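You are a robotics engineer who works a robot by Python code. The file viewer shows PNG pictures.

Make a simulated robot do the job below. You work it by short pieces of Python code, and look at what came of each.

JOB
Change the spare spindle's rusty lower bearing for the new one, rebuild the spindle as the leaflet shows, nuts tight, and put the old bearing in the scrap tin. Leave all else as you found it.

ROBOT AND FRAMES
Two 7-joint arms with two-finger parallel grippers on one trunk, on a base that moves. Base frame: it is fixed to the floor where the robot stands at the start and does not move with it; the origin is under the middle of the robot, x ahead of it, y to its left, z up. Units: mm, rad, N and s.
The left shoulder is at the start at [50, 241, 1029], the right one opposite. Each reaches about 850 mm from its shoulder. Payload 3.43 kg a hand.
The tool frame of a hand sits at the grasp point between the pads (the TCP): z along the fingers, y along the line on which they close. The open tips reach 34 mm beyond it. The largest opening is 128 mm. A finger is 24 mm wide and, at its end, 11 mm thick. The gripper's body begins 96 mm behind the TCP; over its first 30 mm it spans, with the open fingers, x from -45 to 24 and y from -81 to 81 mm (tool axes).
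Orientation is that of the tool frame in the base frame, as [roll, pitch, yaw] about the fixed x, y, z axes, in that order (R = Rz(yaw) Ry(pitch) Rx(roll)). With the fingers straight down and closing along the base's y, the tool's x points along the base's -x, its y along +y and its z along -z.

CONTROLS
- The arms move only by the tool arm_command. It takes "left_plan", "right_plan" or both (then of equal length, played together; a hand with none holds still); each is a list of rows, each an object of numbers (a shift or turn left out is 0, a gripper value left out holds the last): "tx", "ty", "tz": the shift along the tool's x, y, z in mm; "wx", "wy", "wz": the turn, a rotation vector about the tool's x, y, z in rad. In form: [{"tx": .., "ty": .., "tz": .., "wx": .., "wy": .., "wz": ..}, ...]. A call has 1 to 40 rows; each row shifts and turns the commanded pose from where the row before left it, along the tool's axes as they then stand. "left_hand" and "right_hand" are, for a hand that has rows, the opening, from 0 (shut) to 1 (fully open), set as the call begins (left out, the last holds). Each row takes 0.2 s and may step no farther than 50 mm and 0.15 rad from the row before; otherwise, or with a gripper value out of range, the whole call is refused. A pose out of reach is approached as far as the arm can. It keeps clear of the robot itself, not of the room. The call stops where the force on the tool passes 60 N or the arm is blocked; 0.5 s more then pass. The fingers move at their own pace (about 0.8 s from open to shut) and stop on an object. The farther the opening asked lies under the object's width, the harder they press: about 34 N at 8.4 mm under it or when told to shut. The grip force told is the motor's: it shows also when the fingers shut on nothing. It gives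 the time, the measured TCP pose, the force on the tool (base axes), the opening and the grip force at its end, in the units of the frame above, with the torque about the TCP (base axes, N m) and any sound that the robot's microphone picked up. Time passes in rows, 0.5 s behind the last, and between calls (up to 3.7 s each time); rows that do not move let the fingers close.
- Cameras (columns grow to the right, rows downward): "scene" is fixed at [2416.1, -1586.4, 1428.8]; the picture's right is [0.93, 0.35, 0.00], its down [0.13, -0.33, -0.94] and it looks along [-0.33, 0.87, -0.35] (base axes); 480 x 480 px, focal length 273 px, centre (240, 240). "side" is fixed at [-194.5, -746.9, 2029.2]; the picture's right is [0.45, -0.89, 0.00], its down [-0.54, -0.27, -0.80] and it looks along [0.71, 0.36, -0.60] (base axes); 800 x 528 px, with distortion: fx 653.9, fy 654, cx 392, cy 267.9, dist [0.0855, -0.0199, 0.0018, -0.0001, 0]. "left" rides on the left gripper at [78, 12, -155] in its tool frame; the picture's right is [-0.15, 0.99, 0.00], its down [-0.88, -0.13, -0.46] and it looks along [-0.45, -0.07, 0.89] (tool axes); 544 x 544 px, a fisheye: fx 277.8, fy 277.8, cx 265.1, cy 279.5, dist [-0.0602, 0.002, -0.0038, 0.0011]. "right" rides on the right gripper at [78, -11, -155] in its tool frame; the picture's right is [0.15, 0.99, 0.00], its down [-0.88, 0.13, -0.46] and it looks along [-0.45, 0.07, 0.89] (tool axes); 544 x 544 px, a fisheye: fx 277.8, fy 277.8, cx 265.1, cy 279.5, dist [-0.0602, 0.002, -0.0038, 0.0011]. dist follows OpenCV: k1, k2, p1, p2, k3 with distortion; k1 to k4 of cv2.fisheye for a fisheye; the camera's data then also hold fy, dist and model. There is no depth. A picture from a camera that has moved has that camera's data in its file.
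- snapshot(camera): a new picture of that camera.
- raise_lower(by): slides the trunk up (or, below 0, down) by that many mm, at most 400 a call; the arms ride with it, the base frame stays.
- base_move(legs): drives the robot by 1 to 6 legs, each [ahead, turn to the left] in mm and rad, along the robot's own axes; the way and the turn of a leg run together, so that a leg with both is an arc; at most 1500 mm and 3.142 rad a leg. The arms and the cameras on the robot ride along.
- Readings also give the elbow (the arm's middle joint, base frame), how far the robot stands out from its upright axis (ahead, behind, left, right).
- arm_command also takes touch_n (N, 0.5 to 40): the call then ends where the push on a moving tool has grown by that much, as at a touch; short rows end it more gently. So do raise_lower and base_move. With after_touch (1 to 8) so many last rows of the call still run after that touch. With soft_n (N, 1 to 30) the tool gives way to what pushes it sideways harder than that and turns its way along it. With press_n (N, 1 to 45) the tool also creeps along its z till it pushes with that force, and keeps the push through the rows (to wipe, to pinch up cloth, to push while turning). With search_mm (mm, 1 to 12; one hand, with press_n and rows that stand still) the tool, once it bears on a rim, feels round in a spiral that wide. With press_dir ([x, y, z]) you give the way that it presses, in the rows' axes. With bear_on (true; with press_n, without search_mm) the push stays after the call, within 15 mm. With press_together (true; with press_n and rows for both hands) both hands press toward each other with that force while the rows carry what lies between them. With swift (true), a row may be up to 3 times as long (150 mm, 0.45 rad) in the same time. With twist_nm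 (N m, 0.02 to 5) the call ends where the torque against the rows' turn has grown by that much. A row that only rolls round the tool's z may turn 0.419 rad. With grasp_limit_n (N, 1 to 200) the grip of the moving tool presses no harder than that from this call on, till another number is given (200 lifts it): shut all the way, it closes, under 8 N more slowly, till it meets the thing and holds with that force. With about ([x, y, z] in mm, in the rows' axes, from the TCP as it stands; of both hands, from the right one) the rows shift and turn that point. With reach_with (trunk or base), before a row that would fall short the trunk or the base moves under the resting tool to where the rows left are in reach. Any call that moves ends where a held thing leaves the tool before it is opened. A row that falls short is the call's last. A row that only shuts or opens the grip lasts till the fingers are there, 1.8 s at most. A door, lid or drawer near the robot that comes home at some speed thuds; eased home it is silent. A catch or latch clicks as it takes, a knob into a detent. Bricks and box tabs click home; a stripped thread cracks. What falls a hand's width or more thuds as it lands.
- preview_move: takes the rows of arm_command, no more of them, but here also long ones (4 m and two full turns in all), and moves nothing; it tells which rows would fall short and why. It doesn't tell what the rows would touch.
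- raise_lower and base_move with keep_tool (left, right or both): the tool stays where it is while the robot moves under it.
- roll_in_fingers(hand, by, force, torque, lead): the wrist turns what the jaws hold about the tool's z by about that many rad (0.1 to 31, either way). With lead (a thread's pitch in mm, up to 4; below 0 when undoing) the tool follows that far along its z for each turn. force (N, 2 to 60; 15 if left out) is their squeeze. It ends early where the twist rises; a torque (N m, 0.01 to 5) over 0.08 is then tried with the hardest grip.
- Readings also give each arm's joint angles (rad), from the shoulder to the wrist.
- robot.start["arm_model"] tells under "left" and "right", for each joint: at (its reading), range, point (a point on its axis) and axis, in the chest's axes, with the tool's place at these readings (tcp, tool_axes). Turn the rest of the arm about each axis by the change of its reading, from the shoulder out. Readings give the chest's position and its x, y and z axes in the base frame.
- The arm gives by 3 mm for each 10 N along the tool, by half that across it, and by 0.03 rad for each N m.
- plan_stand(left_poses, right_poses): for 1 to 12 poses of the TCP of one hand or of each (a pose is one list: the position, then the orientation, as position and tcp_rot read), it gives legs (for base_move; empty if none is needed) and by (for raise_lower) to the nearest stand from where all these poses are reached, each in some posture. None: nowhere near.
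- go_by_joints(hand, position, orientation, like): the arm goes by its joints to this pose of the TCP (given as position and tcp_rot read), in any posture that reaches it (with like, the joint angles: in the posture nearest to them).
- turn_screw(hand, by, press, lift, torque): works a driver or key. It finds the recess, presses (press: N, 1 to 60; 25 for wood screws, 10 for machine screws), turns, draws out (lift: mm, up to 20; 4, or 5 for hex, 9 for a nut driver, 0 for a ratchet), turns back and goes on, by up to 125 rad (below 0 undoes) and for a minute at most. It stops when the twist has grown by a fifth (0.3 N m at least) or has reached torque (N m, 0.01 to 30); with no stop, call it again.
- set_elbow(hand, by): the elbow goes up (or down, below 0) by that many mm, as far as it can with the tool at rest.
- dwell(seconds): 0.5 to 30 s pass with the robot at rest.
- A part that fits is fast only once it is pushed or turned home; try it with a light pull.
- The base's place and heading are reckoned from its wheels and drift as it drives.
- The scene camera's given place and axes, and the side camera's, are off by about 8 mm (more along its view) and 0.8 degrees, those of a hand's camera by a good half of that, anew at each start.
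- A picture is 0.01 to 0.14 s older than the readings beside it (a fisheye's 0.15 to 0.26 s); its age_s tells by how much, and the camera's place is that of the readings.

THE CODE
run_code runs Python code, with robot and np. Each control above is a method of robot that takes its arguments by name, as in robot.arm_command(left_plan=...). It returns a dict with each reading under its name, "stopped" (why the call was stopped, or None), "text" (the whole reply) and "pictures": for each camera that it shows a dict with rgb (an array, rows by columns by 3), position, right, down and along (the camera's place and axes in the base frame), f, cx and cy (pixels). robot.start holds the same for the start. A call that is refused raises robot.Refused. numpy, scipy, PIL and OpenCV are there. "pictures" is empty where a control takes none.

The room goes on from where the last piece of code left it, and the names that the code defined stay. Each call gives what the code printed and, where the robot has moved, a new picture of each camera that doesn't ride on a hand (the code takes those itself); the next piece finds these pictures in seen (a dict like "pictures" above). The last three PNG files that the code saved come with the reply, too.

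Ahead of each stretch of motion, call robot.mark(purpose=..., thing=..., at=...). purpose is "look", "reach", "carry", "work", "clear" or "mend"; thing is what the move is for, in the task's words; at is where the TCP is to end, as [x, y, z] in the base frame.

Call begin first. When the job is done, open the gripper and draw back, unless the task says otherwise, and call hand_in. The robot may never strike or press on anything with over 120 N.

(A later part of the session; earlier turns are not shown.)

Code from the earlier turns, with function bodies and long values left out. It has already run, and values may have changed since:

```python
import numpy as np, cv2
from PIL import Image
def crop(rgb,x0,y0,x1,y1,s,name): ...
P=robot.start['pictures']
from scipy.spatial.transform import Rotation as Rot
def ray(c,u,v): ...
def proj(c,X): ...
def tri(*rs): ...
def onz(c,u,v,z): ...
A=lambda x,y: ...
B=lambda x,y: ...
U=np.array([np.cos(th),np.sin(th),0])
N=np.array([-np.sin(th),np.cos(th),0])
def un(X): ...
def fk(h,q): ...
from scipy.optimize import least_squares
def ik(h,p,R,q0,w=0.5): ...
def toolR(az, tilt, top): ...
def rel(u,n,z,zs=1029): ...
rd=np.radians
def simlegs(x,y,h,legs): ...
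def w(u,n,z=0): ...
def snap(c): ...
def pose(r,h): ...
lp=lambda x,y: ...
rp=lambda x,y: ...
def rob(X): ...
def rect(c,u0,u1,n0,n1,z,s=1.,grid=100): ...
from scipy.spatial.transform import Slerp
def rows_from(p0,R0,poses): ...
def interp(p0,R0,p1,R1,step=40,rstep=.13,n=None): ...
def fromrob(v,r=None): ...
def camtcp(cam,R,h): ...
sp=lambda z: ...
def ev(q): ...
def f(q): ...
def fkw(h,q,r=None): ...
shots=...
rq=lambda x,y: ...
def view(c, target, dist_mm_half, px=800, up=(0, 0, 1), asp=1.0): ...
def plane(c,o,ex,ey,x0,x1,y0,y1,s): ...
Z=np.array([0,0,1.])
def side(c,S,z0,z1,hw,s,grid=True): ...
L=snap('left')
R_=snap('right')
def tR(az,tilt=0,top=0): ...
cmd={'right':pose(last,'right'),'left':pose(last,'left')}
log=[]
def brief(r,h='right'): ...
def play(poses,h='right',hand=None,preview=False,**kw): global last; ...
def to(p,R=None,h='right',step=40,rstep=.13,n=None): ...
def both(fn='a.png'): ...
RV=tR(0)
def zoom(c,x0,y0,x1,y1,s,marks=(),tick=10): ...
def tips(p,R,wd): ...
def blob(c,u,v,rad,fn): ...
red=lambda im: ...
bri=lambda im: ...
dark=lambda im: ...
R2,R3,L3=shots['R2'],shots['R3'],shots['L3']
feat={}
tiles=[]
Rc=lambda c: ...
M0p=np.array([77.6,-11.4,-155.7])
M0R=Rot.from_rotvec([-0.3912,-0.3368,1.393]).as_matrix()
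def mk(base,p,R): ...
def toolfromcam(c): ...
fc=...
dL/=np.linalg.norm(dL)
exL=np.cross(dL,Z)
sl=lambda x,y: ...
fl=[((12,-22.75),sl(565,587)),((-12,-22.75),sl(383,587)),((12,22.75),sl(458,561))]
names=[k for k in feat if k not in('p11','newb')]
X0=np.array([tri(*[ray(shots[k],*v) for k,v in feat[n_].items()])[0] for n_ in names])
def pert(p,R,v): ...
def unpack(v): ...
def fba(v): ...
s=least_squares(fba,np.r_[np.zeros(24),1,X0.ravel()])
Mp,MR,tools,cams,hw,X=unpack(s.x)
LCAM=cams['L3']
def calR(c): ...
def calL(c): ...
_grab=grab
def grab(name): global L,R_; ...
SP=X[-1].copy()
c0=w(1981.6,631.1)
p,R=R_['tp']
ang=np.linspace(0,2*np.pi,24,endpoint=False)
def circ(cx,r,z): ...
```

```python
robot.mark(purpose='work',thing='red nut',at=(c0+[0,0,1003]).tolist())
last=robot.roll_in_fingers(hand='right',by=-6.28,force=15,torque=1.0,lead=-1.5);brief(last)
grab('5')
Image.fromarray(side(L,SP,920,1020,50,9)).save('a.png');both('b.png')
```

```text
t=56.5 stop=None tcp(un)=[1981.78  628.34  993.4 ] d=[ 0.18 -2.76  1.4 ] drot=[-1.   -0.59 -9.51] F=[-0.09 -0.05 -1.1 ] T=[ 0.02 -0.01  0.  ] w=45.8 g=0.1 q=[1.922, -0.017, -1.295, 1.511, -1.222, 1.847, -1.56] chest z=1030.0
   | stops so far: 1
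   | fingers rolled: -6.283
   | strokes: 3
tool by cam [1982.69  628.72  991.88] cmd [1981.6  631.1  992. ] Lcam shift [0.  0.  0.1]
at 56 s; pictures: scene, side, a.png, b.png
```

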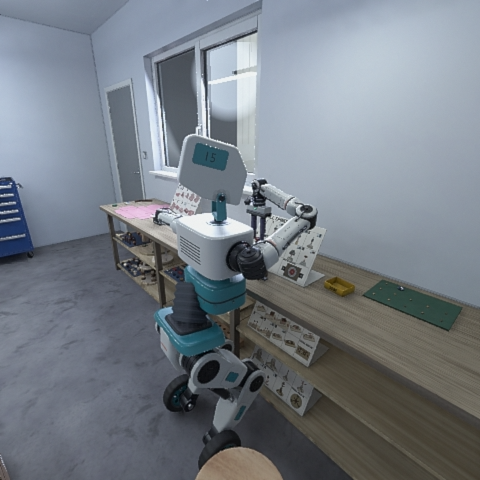

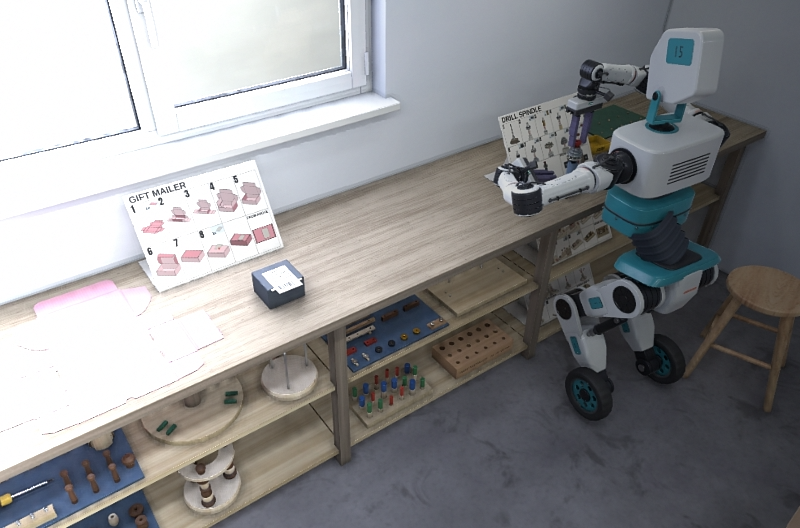

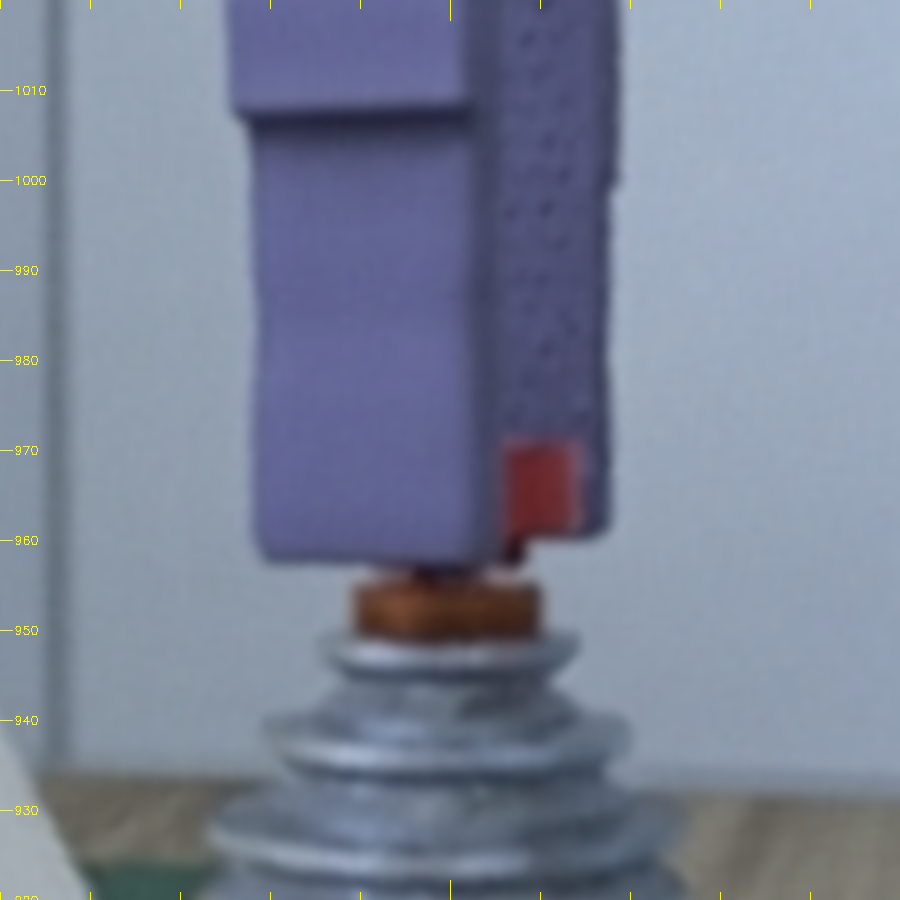

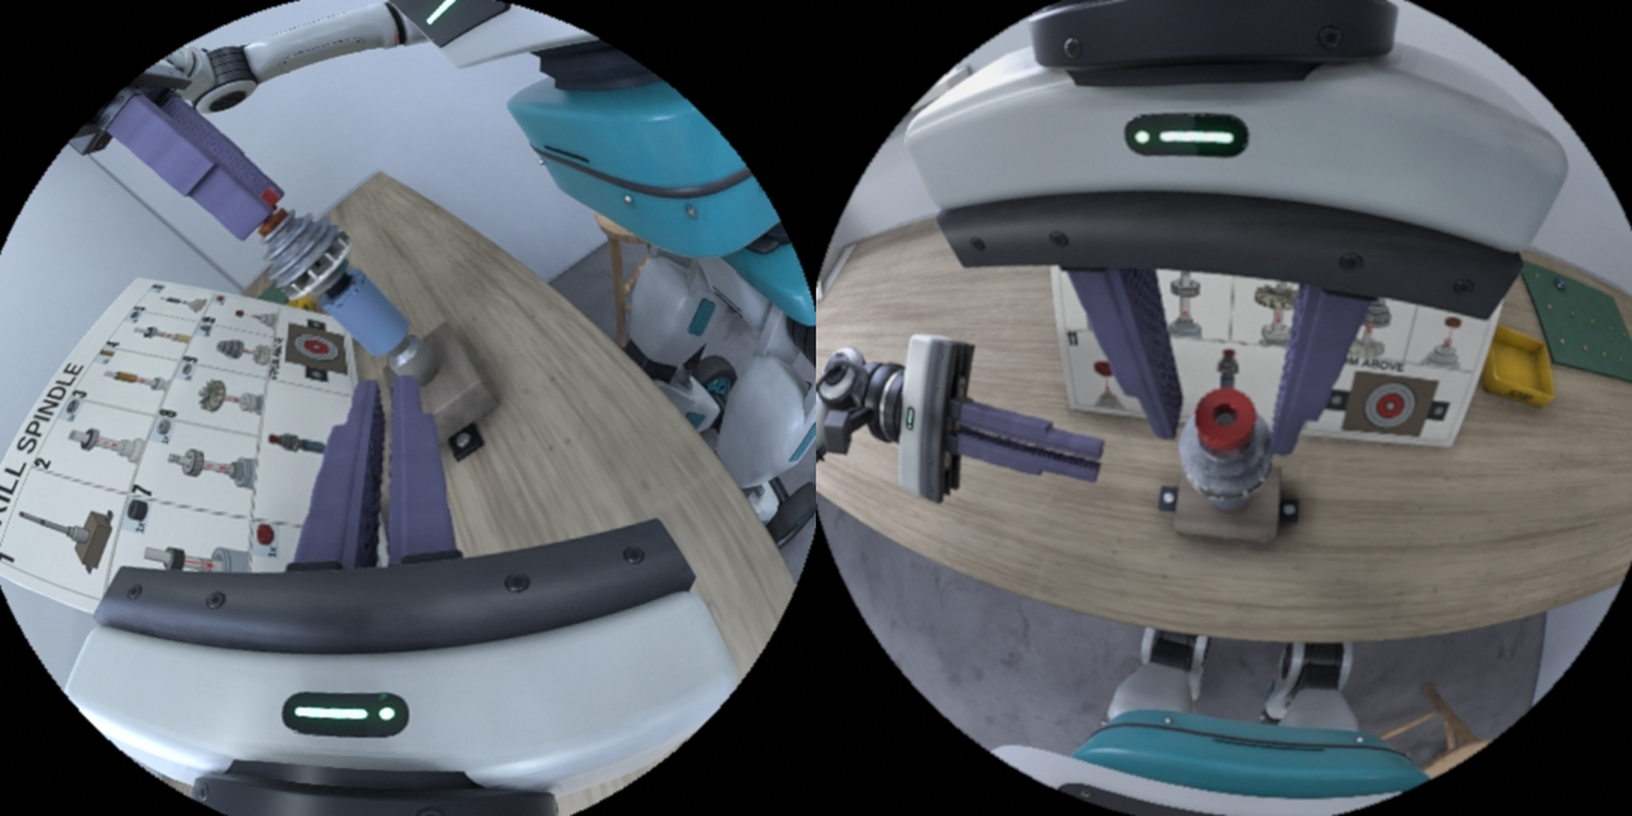

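```python
cmd['right']=(w(1981.13,629.58,992.6),pose(last,'right')[1])
play([(c0+w(0,1.3,993.3),RV)])
pre=pose(last,'right')
last=robot.roll_in_fingers(hand='right',by=-31,force=15,lead=-1.5);brief(last)
grab('6')
Image.fromarray(side(L,SP,920,1020,50,9)).save('a.png');both('b.png')
```

```text
t=57.1 stop=None tcp(un)=[1982.13  632.6   994.1 ] d=[0.53 0.2  0.8 ] drot=[-2.   -0.59  0.49] F=[-0.23  0.22  0.3 ] T=[0.02 0.   0.01] w=45.8 g=0.0 q=[1.946, -0.014, -1.318, 1.496, -1.199, 1.831, -1.59] chest z=1029.5
   | stops so far: 1
t=124.9 stop=it has come off its thread and is still held tcp(un)=[1981.27  627.39 1003.7 ] d=[-0.33 -5.01 10.4 ] drot=[   9.93   -4.66 1045.45] F=[-0.04 -0.36  0.6 ] T=[ 0.06 -0.01 -0.02] w=28.9 g=13.2 q=[1.888, -0.042, -1.213, 1.496, -1.272, 1.92, -2.597] chest z=1026.7
   | stops so far: 1
   | fingers rolled: -16.755
   | strokes: 6
   | stopped: it has come off its thread and is still held
tool by cam [1981.53  629.02 1001.79] cmd [1981.6  632.4  993.3] Lcam shift [ 0.04  0.14 -0.4 ]
at 125 s; pictures: scene, side, a.png, b.png
```

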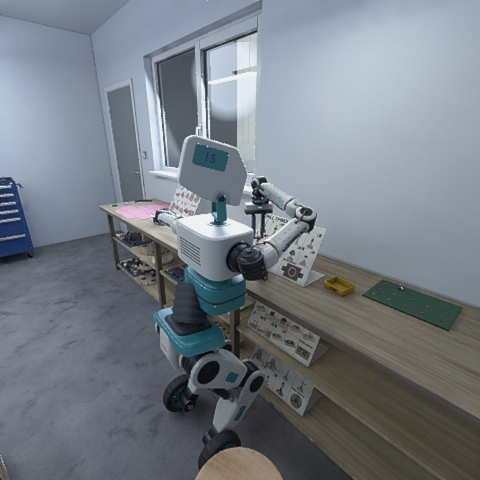

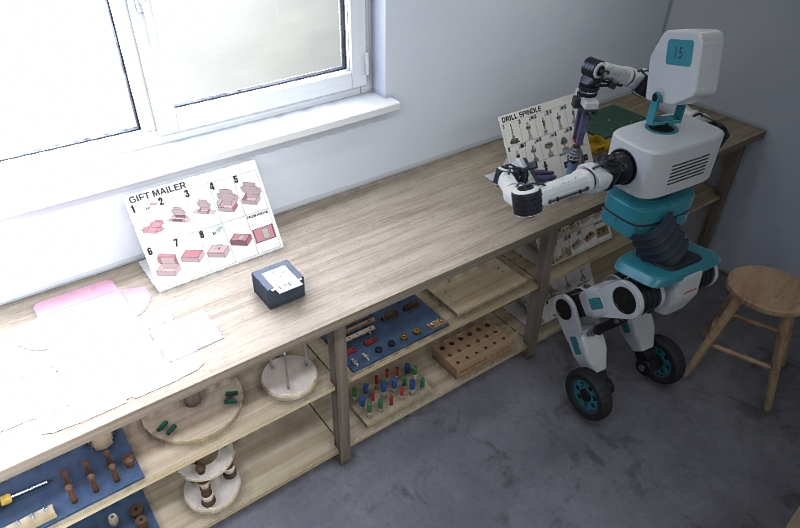

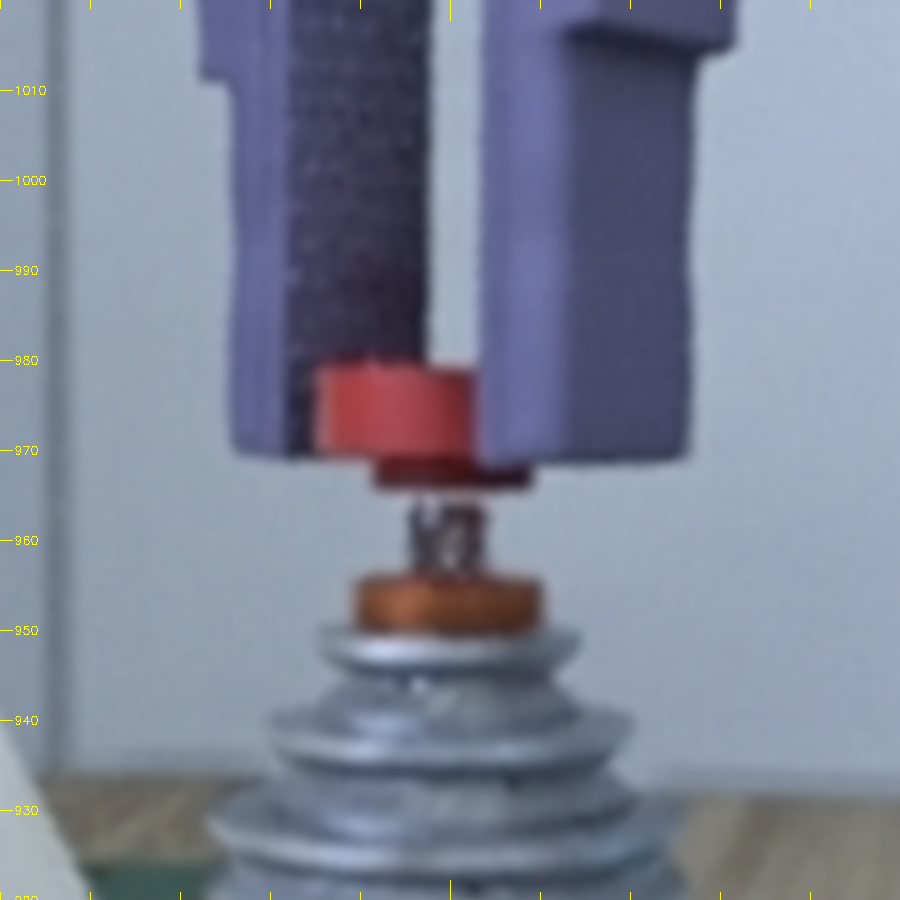

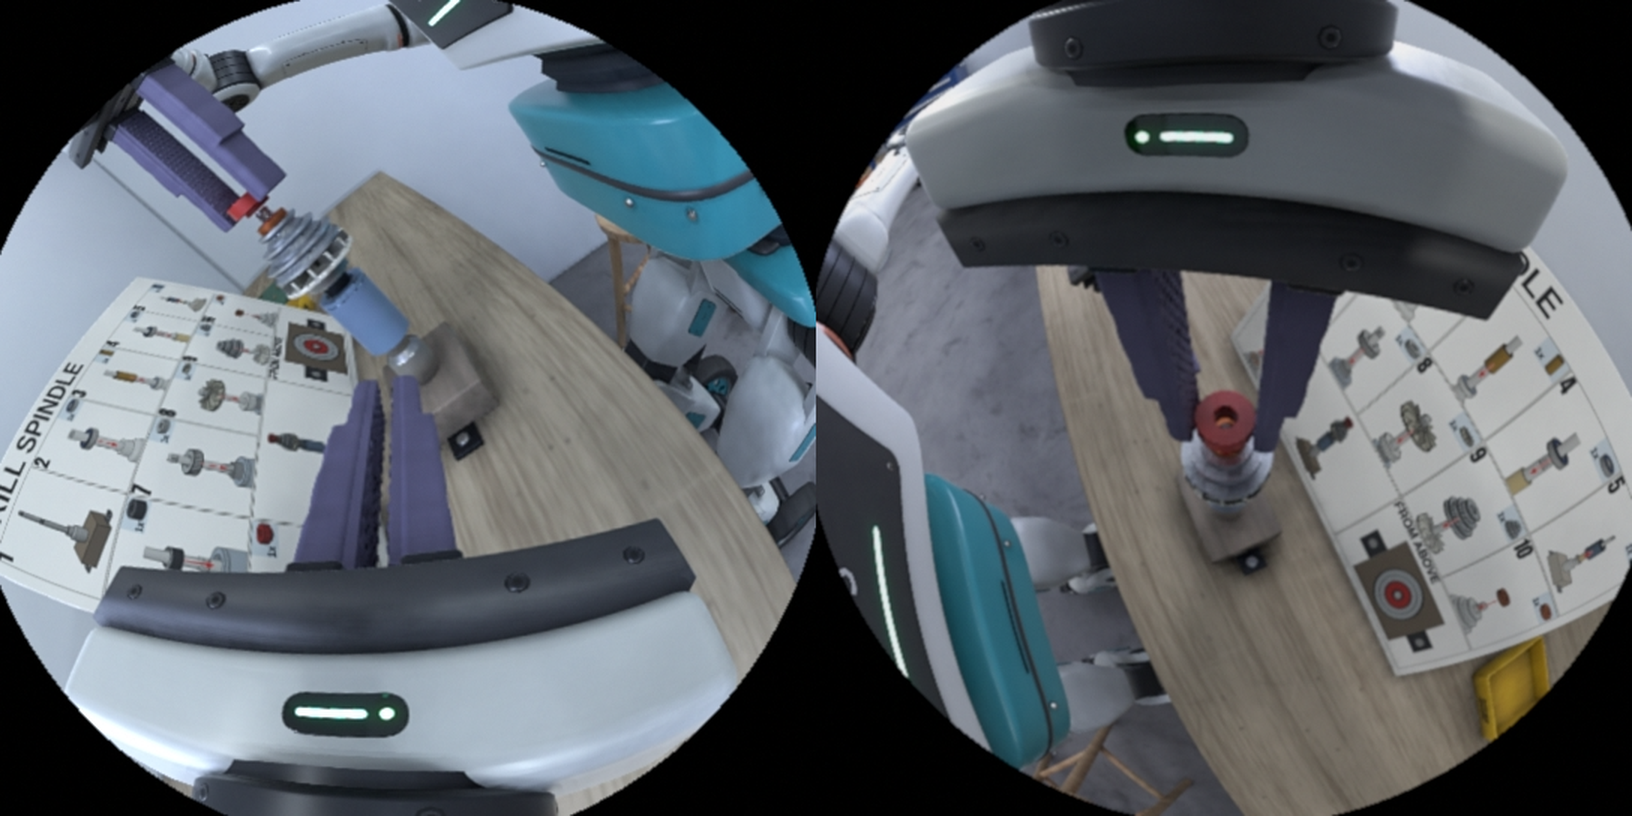

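```python
def hp(im): 
    g=im.astype(np.float32).mean(-1);return cv2.GaussianBlur(g,(0,0),1.2)-cv2.GaussianBlur(g,(0,0),6)
C2,C3=cams['R2'],cams['R3'];C6=calR(shots['R6'])
for reg in [(2080,2200,560,690),(2200,2340,600,760),(1800,1900,560,600)]:
    out=[]
    for z in np.arange(752,774,1.):
        a=hp(rect(C2,*reg,z,1,0));b=hp(rect(C3,*reg,z,1,0));out.append((a*b).sum()/np.sqrt((a*a).sum()*(b*b).sum()))
    print(reg,752+np.argmax(out),np.round(out,2))
print(shots['R6']['tool'][0],rd(60))
```

```text
(2080, 2200, 560, 690) 762 [0.09 0.11 0.13 0.15 0.16 0.18 0.19 0.2  0.21 0.22 0.22 0.22 0.21 0.2
 0.2  0.18 0.17 0.16 0.14 0.12 0.11 0.09]
(2200, 2340, 600, 760) 773 [0.05 0.06 0.08 0.1  0.11 0.13 0.14 0.15 0.16 0.16 0.17 0.17 0.17 0.16
 0.16 0.16 0.16 0.16 0.17 0.18 0.19 0.2 ]
(1800, 1900, 560, 600) 759 [0.6  0.66 0.72 0.78 0.83 0.87 0.89 0.9  0.9  0.89 0.86 0.82 0.77 0.72
 0.66 0.59 0.52 0.44 0.35 0.27 0.18 0.1 ]
[2043.9 -376.2 1003.7] 1.0471975511965976
at 125 s; pictures: none, as the robot has not moved
```

```python
pc,Rcm=toolfromcam(shots['R6']);pr,Rr=pose(last,'right')
print(un(Rot.from_matrix(Rcm@Rr.T).as_rotvec())*1000)
cmd['right']=(w(1981.4,629.5,1003.0),Slerp([0,1],Rot.from_matrix([Rcm,Rr]))(.5).as_matrix())
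def smooth(wps,R1=None,h='right',vmax=45,rmax=.14,rspan=(0,1),rad=25,v0=12,v1=8):
    # rounded polyline through wps with eased speed; turn spread over rspan of the length
    p0,R0=cmd[h];R1=R0 if R1 is None else R1
    pts=[p0]+[np.array(x,float) for x in wps];dense=[pts[0]]
    for i in range(1,len(pts)-1):
        a,b,c=pts[i-1],pts[i],pts[i+1];la,lc=np.linalg.norm(b-a),np.linalg.norm(c-b)
        ra=min(rad,la*.5);rc=min(rad,lc*.5);s_,e_=b+(a-b)/la*ra,b+(c-b)/lc*rc
        for t in np.linspace(0,1,9):dense.append((1-t)**2*s_+2*t*(1-t)*b+t*t*e_)
    dense.append(pts[-1]);dense=np.array(dense)
    S=np.r_[0,np.cumsum(np.linalg.norm(np.diff(dense,axis=0),axis=1))];Lt=S[-1]
    A=np.linalg.norm(Rot.from_matrix(R0.T@R1).as_rotvec());SL=Slerp([0,1],Rot.from_matrix([R0,R1]))
    ss=np.linspace(0,Lt,2001);v=np.minimum(vmax,np.minimum(np.sqrt(v0**2+24*ss),np.sqrt(v1**2+20*(Lt-ss))))
    fr=np.clip((ss/Lt-rspan[0])/(rspan[1]-rspan[0]),0,1)
    dt=np.maximum(np.diff(ss)/v[1:],np.diff(fr)*A/rmax);T=np.r_[0,np.cumsum(dt)];n=int(np.ceil(T[-1]))
    out=[]
    for t in np.linspace(0,T[-1],n+1)[1:]:
        s_=np.interp(t,T,ss);out.append((np.array([np.interp(s_,S,dense[:,k]) for k in range(3)]),SL(np.clip(np.interp(t,T,fr),0,1)).as_matrix()))
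    out[-1]=(pts[-1],R1);return out
SLOT={'red nut':(2125,685),'copper washer':(2190,685),'pulley':(2270,685),'fan':(2360,685),'ring nut':(2128,598),'black collar':(2192,598),'blue housing':(2262,598),'upper bearing':(2332,598),'brass spacer':(2396,598)}
sl_=w(*SLOT['red nut'])
robot.mark(purpose='carry',thing='red nut',at=(sl_+[0,0,798]).tolist())
p0=cmd['right'][0]
pl=smooth([p0+[0,0,22],sl_+[0,0,1010],sl_+[0,0,804]],RV,rspan=(.03,.7),rad=50)
print(len(pl),play(pl,preview=True))
play(pl)
grab('7');F0=np.array(last['right_force'])
play([(sl_+[0,0,804-i],RV) for i in range(1,11)],touch_n=2.5)
grab('8');both()
```

```text
[ 0.61 -0.04 -1.45]
13 every row is in reach
t=127.8 stop=None tcp(un)=[2124.83  684.35  804.  ] d=[-0.17 -0.65  0.  ] drot=[ 3.   -4.59  1.48] F=[-0.26 -0.36 -0.9 ] T=[ 0.    0.01 -0.03] w=28.4 g=32.6 q=[1.765, 0.447, -1.747, 1.869, -1.433, 1.436, -1.805] chest z=1025.9
   | stops so far: 1
tool by cam [2125.62  685.21  802.56] cmd [2125.  685.  804.] Lcam shift [-0.05  0.09 -0.3 ]
t=130.3 stop=stopped in row 10 (right hand): the force on the tool changed by as much as was asked; the commanded pose now lies on the row's line, as far along as the tool got tcp(un)=[2126.32  685.82  797.4 ] d=[1.32 0.82 3.4 ] drot=[ 3.   -4.59  1.48] F=[-0.63  0.34  0.2 ] T=[0.   0.   0.01] w=28.4 g=33.0 q=[1.752, 0.449, -1.754, 1.869, -1.445, 1.429, -1.805] chest z=1025.8
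   | stops so far: 1
   | stopped in row 10 (right hand): the force on the tool changed by as much as was asked; the commanded pose now lies on the row's line, as far along as the tool got
tool by cam [2124.62  684.88  796.54] cmd [2126.32  685.82  797.4 ] Lcam shift [-0.05  0.09 -0.3 ]
at 130 s; pictures: scene, side, a.png
```

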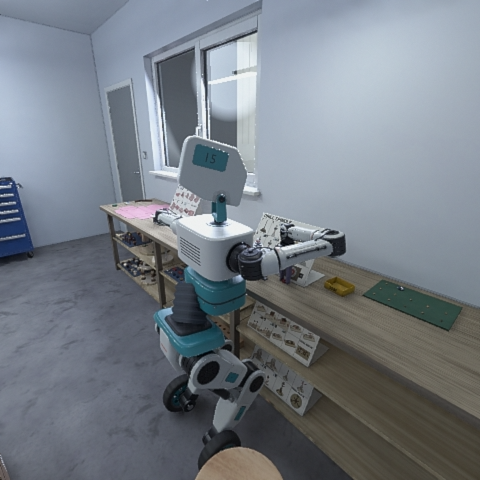

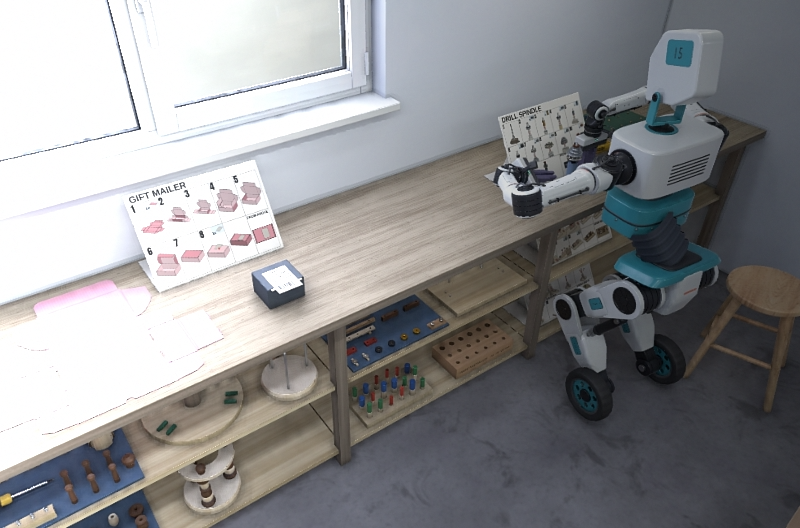

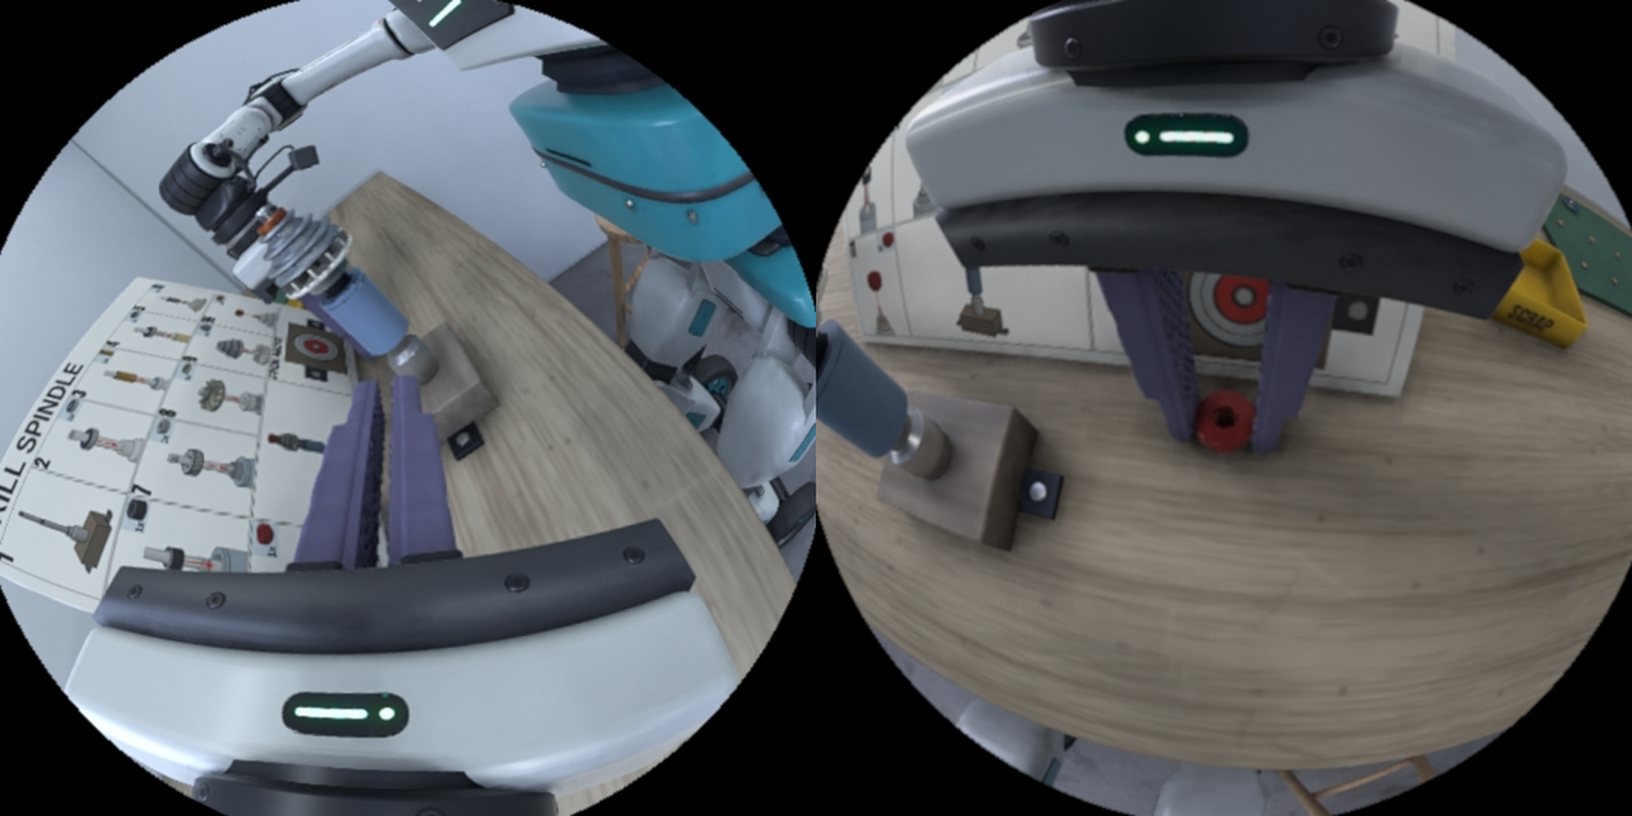

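```python
cmd['right']=(sl_+[0,0,797.0],RV)
placed={'red nut':dict(tcp=cmd['right'][0].copy(),img=shots['R8'])}
def play(poses,h='right',hand=None,preview=False,**kw):
    global last
    rows=rows_from(*cmd[h],poses);a={h+'_plan':rows}
    if preview: return robot.preview_move(**a)['text']
    if hand is not None:a[h+'_hand']=float(hand)
    start=cmd[h]
    last=robot.arm_command(**a,**kw)
    cmd[h]=poses[-1]
    brief(last,h)
    if last['stopped'] or 'press_n' in kw or 'soft_n' in kw:
        pr,Rr=pose(last,h)
        if last['stopped'] and "row's line" in last['stopped']:
            pc=toolfromcam(snap('right'))[0];pm=(pr+pc)/2
            pts=[start[0]]+[p for p,_ in poses];best=None
            for i in range(len(poses)):
                a_,b_=pts[i],pts[i+1];d=b_-a_
                if d@d<1e-9:continue
                t=np.clip((pm-a_)@d/(d@d),0,1);x=a_+t*d;e=np.linalg.norm(x-pm)
                if best is None or e<best[0]:best=(e,x,poses[i][1])
            cmd[h]=(best[1],best[2])
        else: cmd[h]=(pr,Rr)
        print('   cmd now',un(cmd[h][0]))
    log.append((last,cmd[h]));return last
def still(n): return [cmd['right']]*n
def cmdcam(c,p=None,R=None):
    if p is None:p,R=c['cmd']
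    return mk(c,p+R@Mp,R@MR)
def topview(c,z,hw=32,s=12,circles=(),cen=None):
    cc=cmdcam(c);p,R=c['cmd']
    if cen is None: cen=p+R[:,2]*((z-p[2])/R[2,2])
    o=np.array([cen[0],cen[1],z]);im=plane(cc,o,U,N,-hw,hw,-hw,hw,s);m=int(hw*s)
    for r_ in circles:
        for a in np.linspace(0,2*np.pi,36,endpoint=False): cv2.circle(im,(int(round(m+r_*s*np.cos(a))),int(round(m+r_*s*np.sin(a)))),1,(0,255,0),-1)
    cv2.drawMarker(im,(m,m),(0,255,0),cv2.MARKER_CROSS,10,1);cv2.putText(im,f'z={z} s={s} c={m}',(5,15),0,.5,(255,255,0));return im
def look(name,z,circles,z0=925,z1=1005,hw=32,fn='a.png'):
    grab(name);a=topview(shots['R'+name],z,hw,int(384/hw),circles);s_=a.shape[0]/(z1-z0)
    b=side(L,SP,z0,z1,40,s_);hh=min(a.shape[0],b.shape[0]);Image.fromarray(np.hstack([a[:hh],b[:hh]])).save(fn)
robot.mark(purpose='clear',thing='red nut',at=(sl_+[0,0,850]).tolist())
play(still(2),hand=40/128)
robot.mark(purpose='reach',thing='copper washer',at=(c0+[0,0,985]).tolist())
pl=smooth([sl_+[0,0,1020],c0+[0,0,1024],c0+[0,0,988]],RV,rad=40);print(len(pl))
play(pl)
look('9',964,(4.5,))
```

```text
t=131.2 stop=None tcp(un)=[2126.32  685.82  797.4 ] d=[1.32 0.82 0.4 ] drot=[ 3.   -4.59  1.48] F=[-0.63  0.12  0.4 ] T=[ 0.02  0.05 -0.01] w=40.1 g=0.2 q=[1.752, 0.449, -1.754, 1.869, -1.445, 1.429, -1.805] chest z=1025.9
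   | stops so far: 1
12
t=134.0 stop=None tcp(un)=[1981.77  630.71  986.5 ] d=[ 0.17 -0.39 -1.5 ] drot=[ 4.   -2.59  1.48] F=[ 0.19 -0.58 -0.2 ] T=[-0.02 -0.01  0.  ] w=40.1 g=0.2 q=[2.096, 0.014, -1.496, 1.515, -1.052, 1.674, -1.653] chest z=1027.4
   | stops so far: 1
tool by cam [1982.18  630.38  986.38] cmd [1981.6  631.1  988. ] Lcam shift [ 0.04  0.14 -0.2 ]
at 134 s; pictures: scene, side, a.png
```

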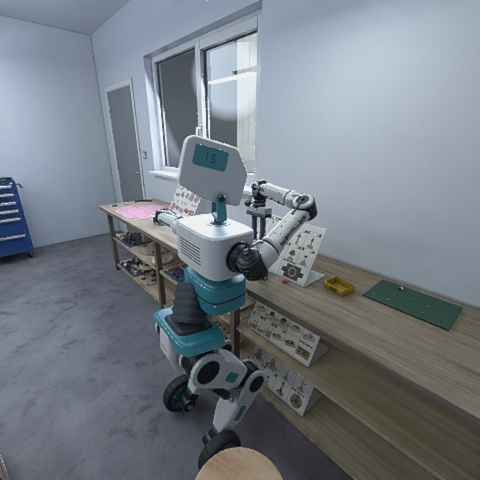

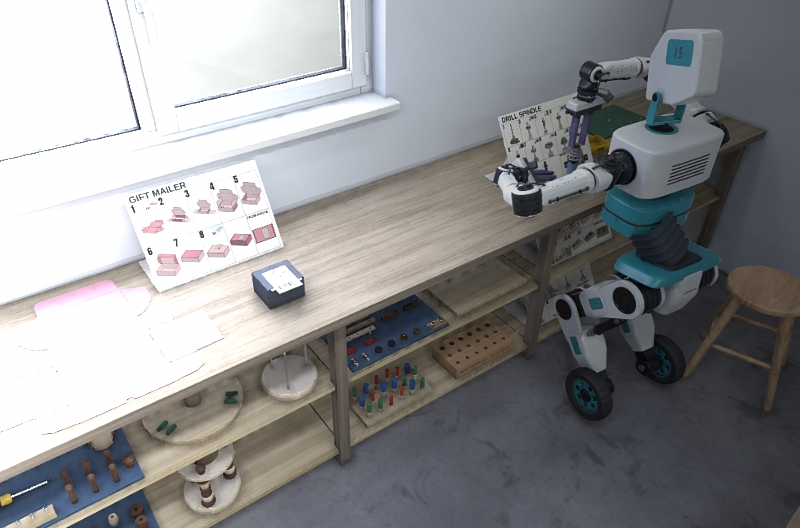

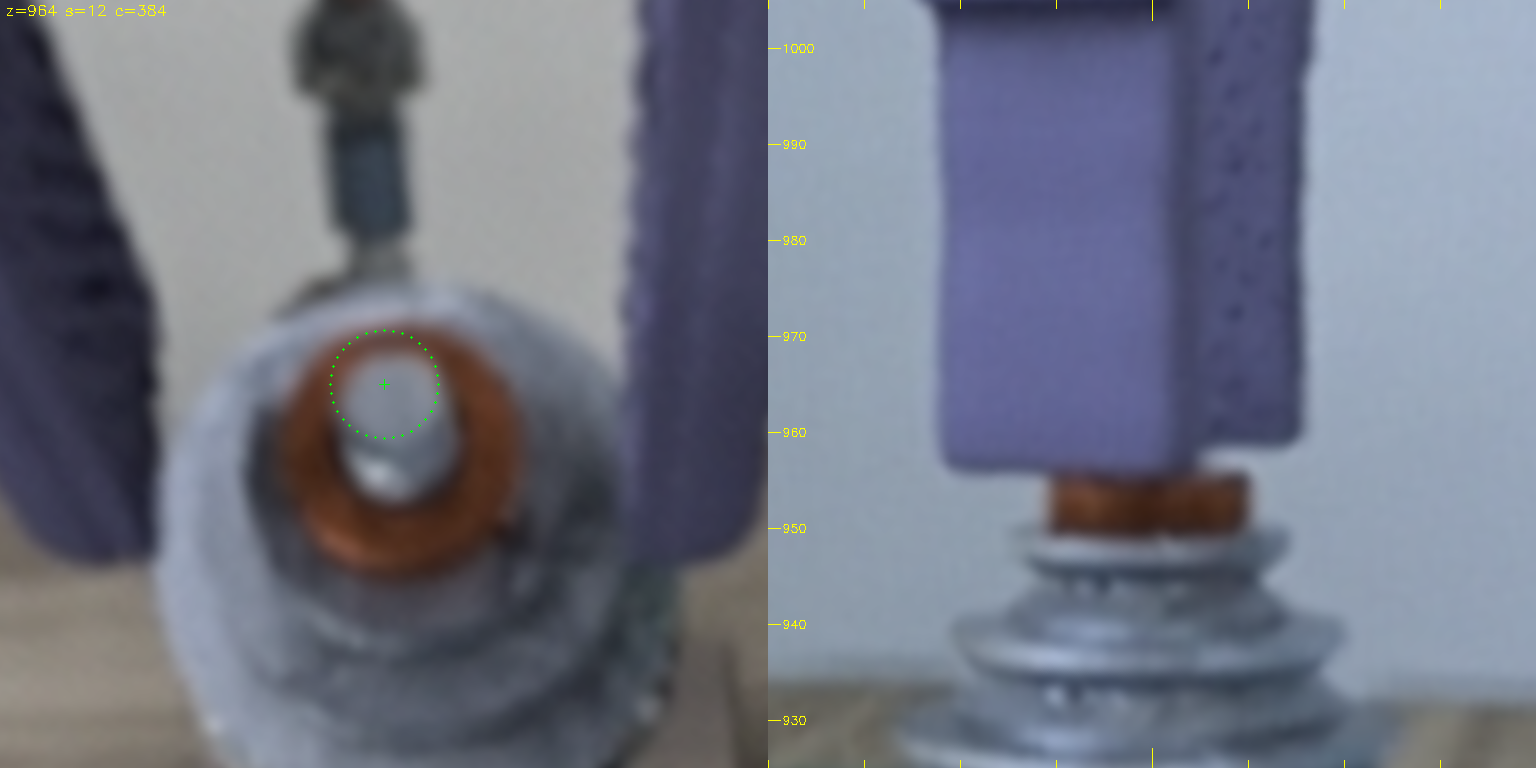

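```python
print(L['age_s'],R_['age_s'])
x=robot.snapshot(camera='left');print(x['text'],x['taken'],x['pictures']['left']['age_s'])
look('9b',964,(4.5,))
```

```text
0.228 0.196
taken  0.228
tool by cam [1982.18  630.38  986.38] cmd [1981.6  631.1  988. ] Lcam shift [ 0.04  0.14 -0.2 ]
at 134 s; pictures: a.png
```

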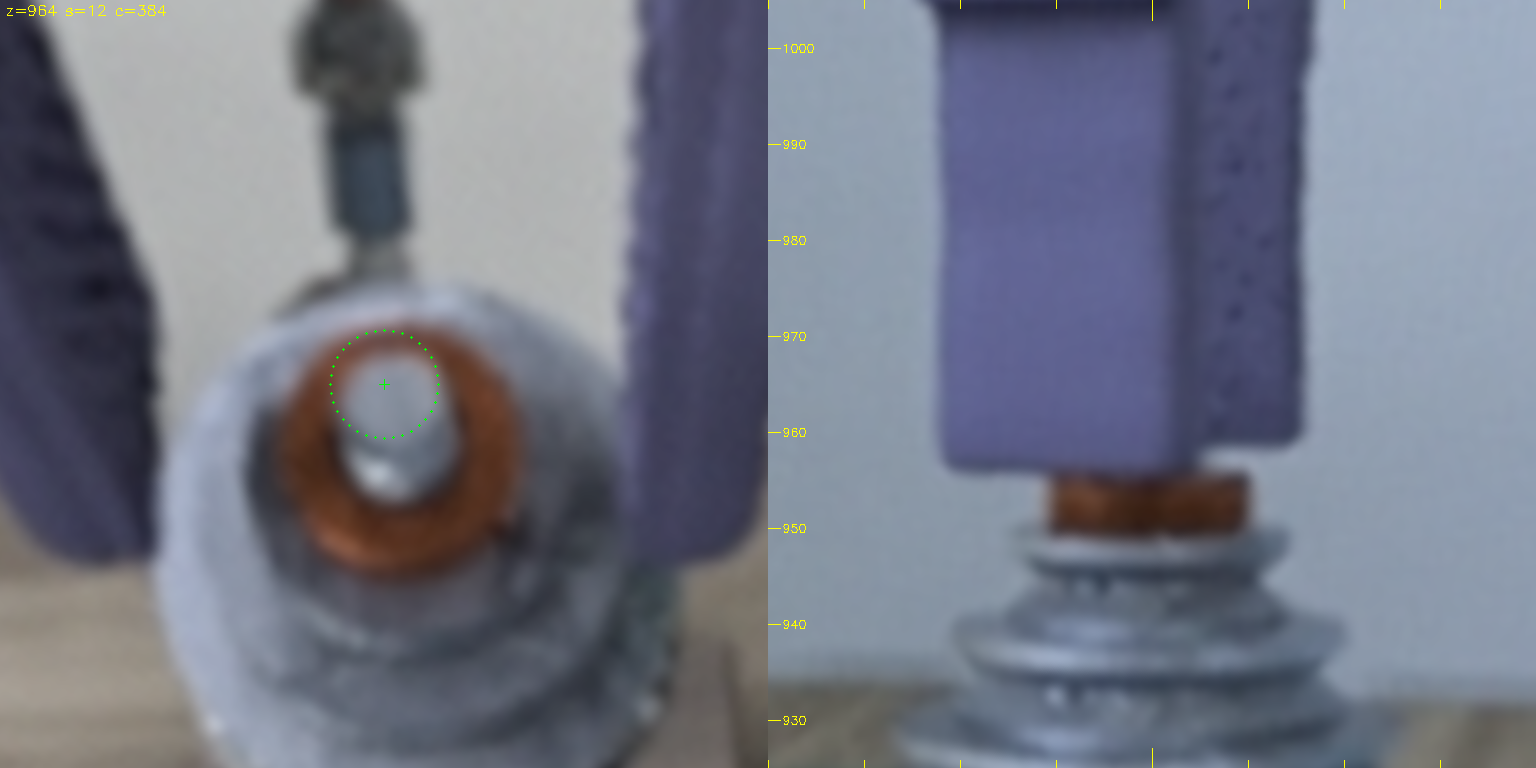

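```python
last=robot.dwell(seconds=0.5);brief(last)
look('9c',964,(4.5,))
```

```text
t=134.5 stop=None tcp(un)=[1981.63  630.98  986.7 ] d=[ 0.03 -0.12 -1.3 ] drot=[ 4.   -2.59  1.48] F=[-0.18  0.13 -0.1 ] T=[0.   0.01 0.02] w=40.1 g=0.1 q=[2.096, 0.014, -1.496, 1.513, -1.052, 1.674, -1.655] chest z=1027.4
   | stops so far: 1
tool by cam [1982.09  630.65  986.5 ] cmd [1981.6  631.1  988. ] Lcam shift [-0.05  0.09 -0.3 ]
at 135 s; pictures: scene, side, a.png
```

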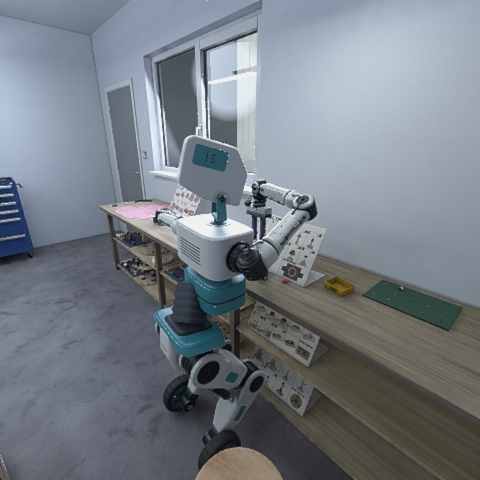

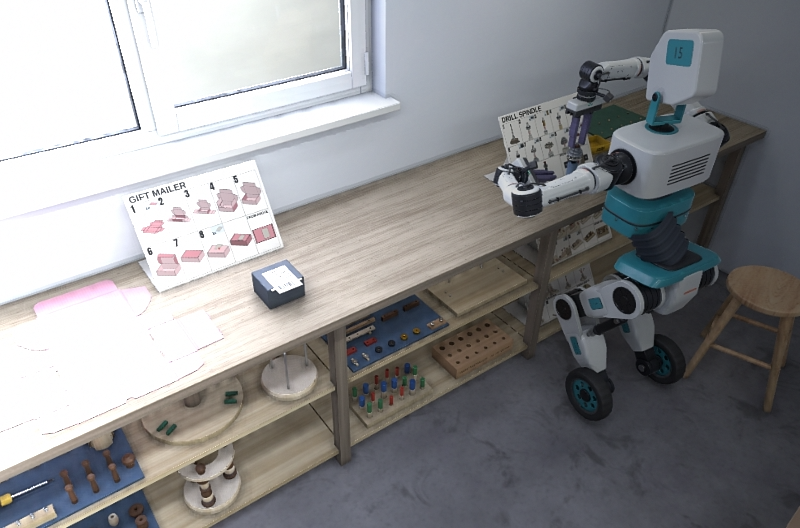

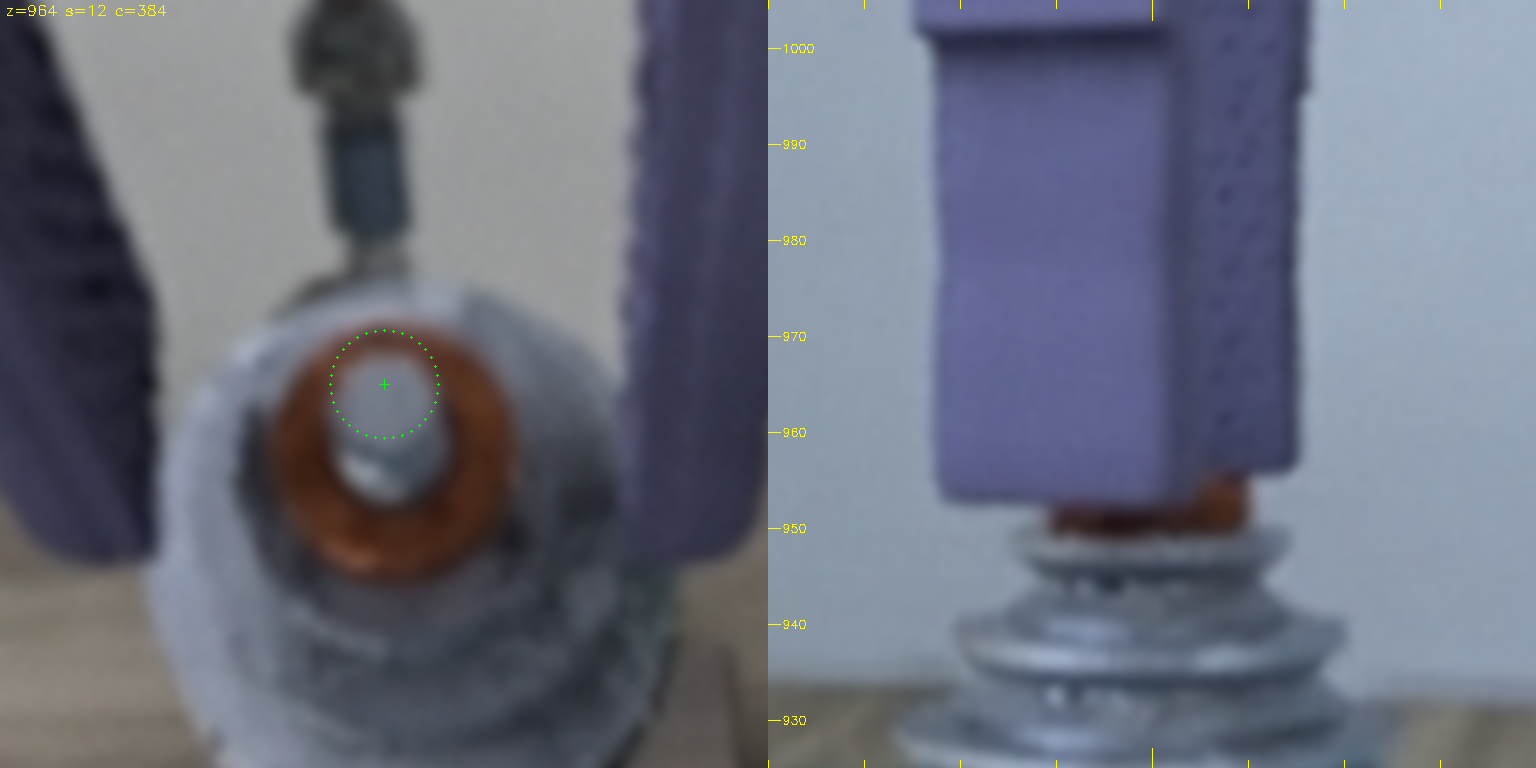

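```python
BZ=759.7
c0=w(1981.7,630.5)
def close(name,**kw):
    play(still(3),hand=0,**kw)
def setdown(name,zbot,clear=975,R=None):
    # zbot: height of the part's underside as it sits on the shaft
    R=RV if R is None else R
    p0=cmd['right'][0].copy();off=p0[2]-zbot;s_=w(*SLOT[name]);zt=BZ+off
    robot.mark(purpose='carry',thing=name,at=(s_+[0,0,zt]).tolist())
    top=clear+off
    pl=smooth([[p0[0],p0[1],top+18],s_+[0,0,top+12],s_+[0,0,zt+3.5]],R,rad=22,v0=5,v1=5,vmax=45,rspan=(.2,.8))
    r=play(pl)
    if r['stopped']: return False
    r=play([(s_+[0,0,zt+3.5-i],R) for i in range(1,9)],touch_n=2.5)
    grab('put '+name)
    placed[name]=dict(tcp=cmd['right'][0].copy(),img=shots['Rput '+name],grip=p0,zbot=zbot,width=last['right_width'])
    print('touch at',round(cmd['right'][0][2]-zt,1),'from the expected height');return bool(r['stopped'])
play([(c0+[0,0,984.8],RV)])
close('copper washer')
look('grip copper washer',955.7,(10.5,4.5),fn='a.png')
if 18<last['right_width']<23:
    setdown('copper washer',949.7)
    Image.fromarray(np.hstack([topview(shots['Rput copper washer'],BZ+6,32,12,(10.5,)),cv2.resize(R_['rgb'][::-1,::-1],(768,768))])).save('b.png')
```

```text
t=135.0 stop=None tcp(un)=[1981.26  629.76  985.3 ] d=[-0.44 -0.74  0.5 ] drot=[4.   0.6  3.49] F=[-0.01  0.45  1.  ] T=[ 0.03  0.01 -0.01] w=40.1 g=0.1 q=[2.091, 0.016, -1.497, 1.52, -1.056, 1.667, -1.651] chest z=1027.4
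   | stops so far: 1
t=136.4 stop=None tcp(un)=[1981.26  629.76  985.2 ] d=[-0.44 -0.74  0.4 ] drot=[ 4.   -2.59  1.48] F=[ 0.09  0.05 -0.3 ] T=[0.   0.04 0.02] w=20.7 g=33.7 q=[2.091, 0.016, -1.497, 1.52, -1.056, 1.667, -1.651] chest z=1027.4
   | stops so far: 1
tool by cam [1981.86  629.69  984.35] cmd [1981.7  630.5  984.8] Lcam shift [-0.05  0.09 -0.3 ]
t=139.7 stop=None tcp(un)=[2190.25  685.5   797.6 ] d=[ 0.25  0.5  -0.7 ] drot=[ 4.01 -2.58  4.48] F=[-0.5  0.3  0.3] T=[-0.    0.02 -0.01] w=20.7 g=34.1 q=[1.761, 0.653, -1.77, 1.957, -1.466, 1.438, -1.918] chest z=1026.9
   | stops so far: 1
t=141.4 stop=stopped in row 6 (right hand): the force on the tool changed by as much as was asked; the commanded pose now lies on the row's line, as far along as the tool got tcp(un)=[2189.57  685.93  795.9 ] d=[-0.43  0.93  5.6 ] drot=[ 2.   -0.59  3.49] F=[0.12 0.41 0.  ] T=[ 0.   -0.01 -0.02] w=20.7 g=34.6 q=[1.756, 0.653, -1.772, 1.957, -1.471, 1.435, -1.918] chest z=1026.9
   | stops so far: 1
   | stopped in row 6 (right hand): the force on the tool changed by as much as was asked; the commanded pose now lies on the row's line, as far along as the tool got
   cmd now [2190.  685.  795.]
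tool by cam [2191.21  684.36  794.11] cmd [2190.  685.  795.] Lcam shift [-0.05  0.09 -0.3 ]
touch at 0.2 from the expected height
at 141 s; pictures: scene, side, a.png, b.png
```

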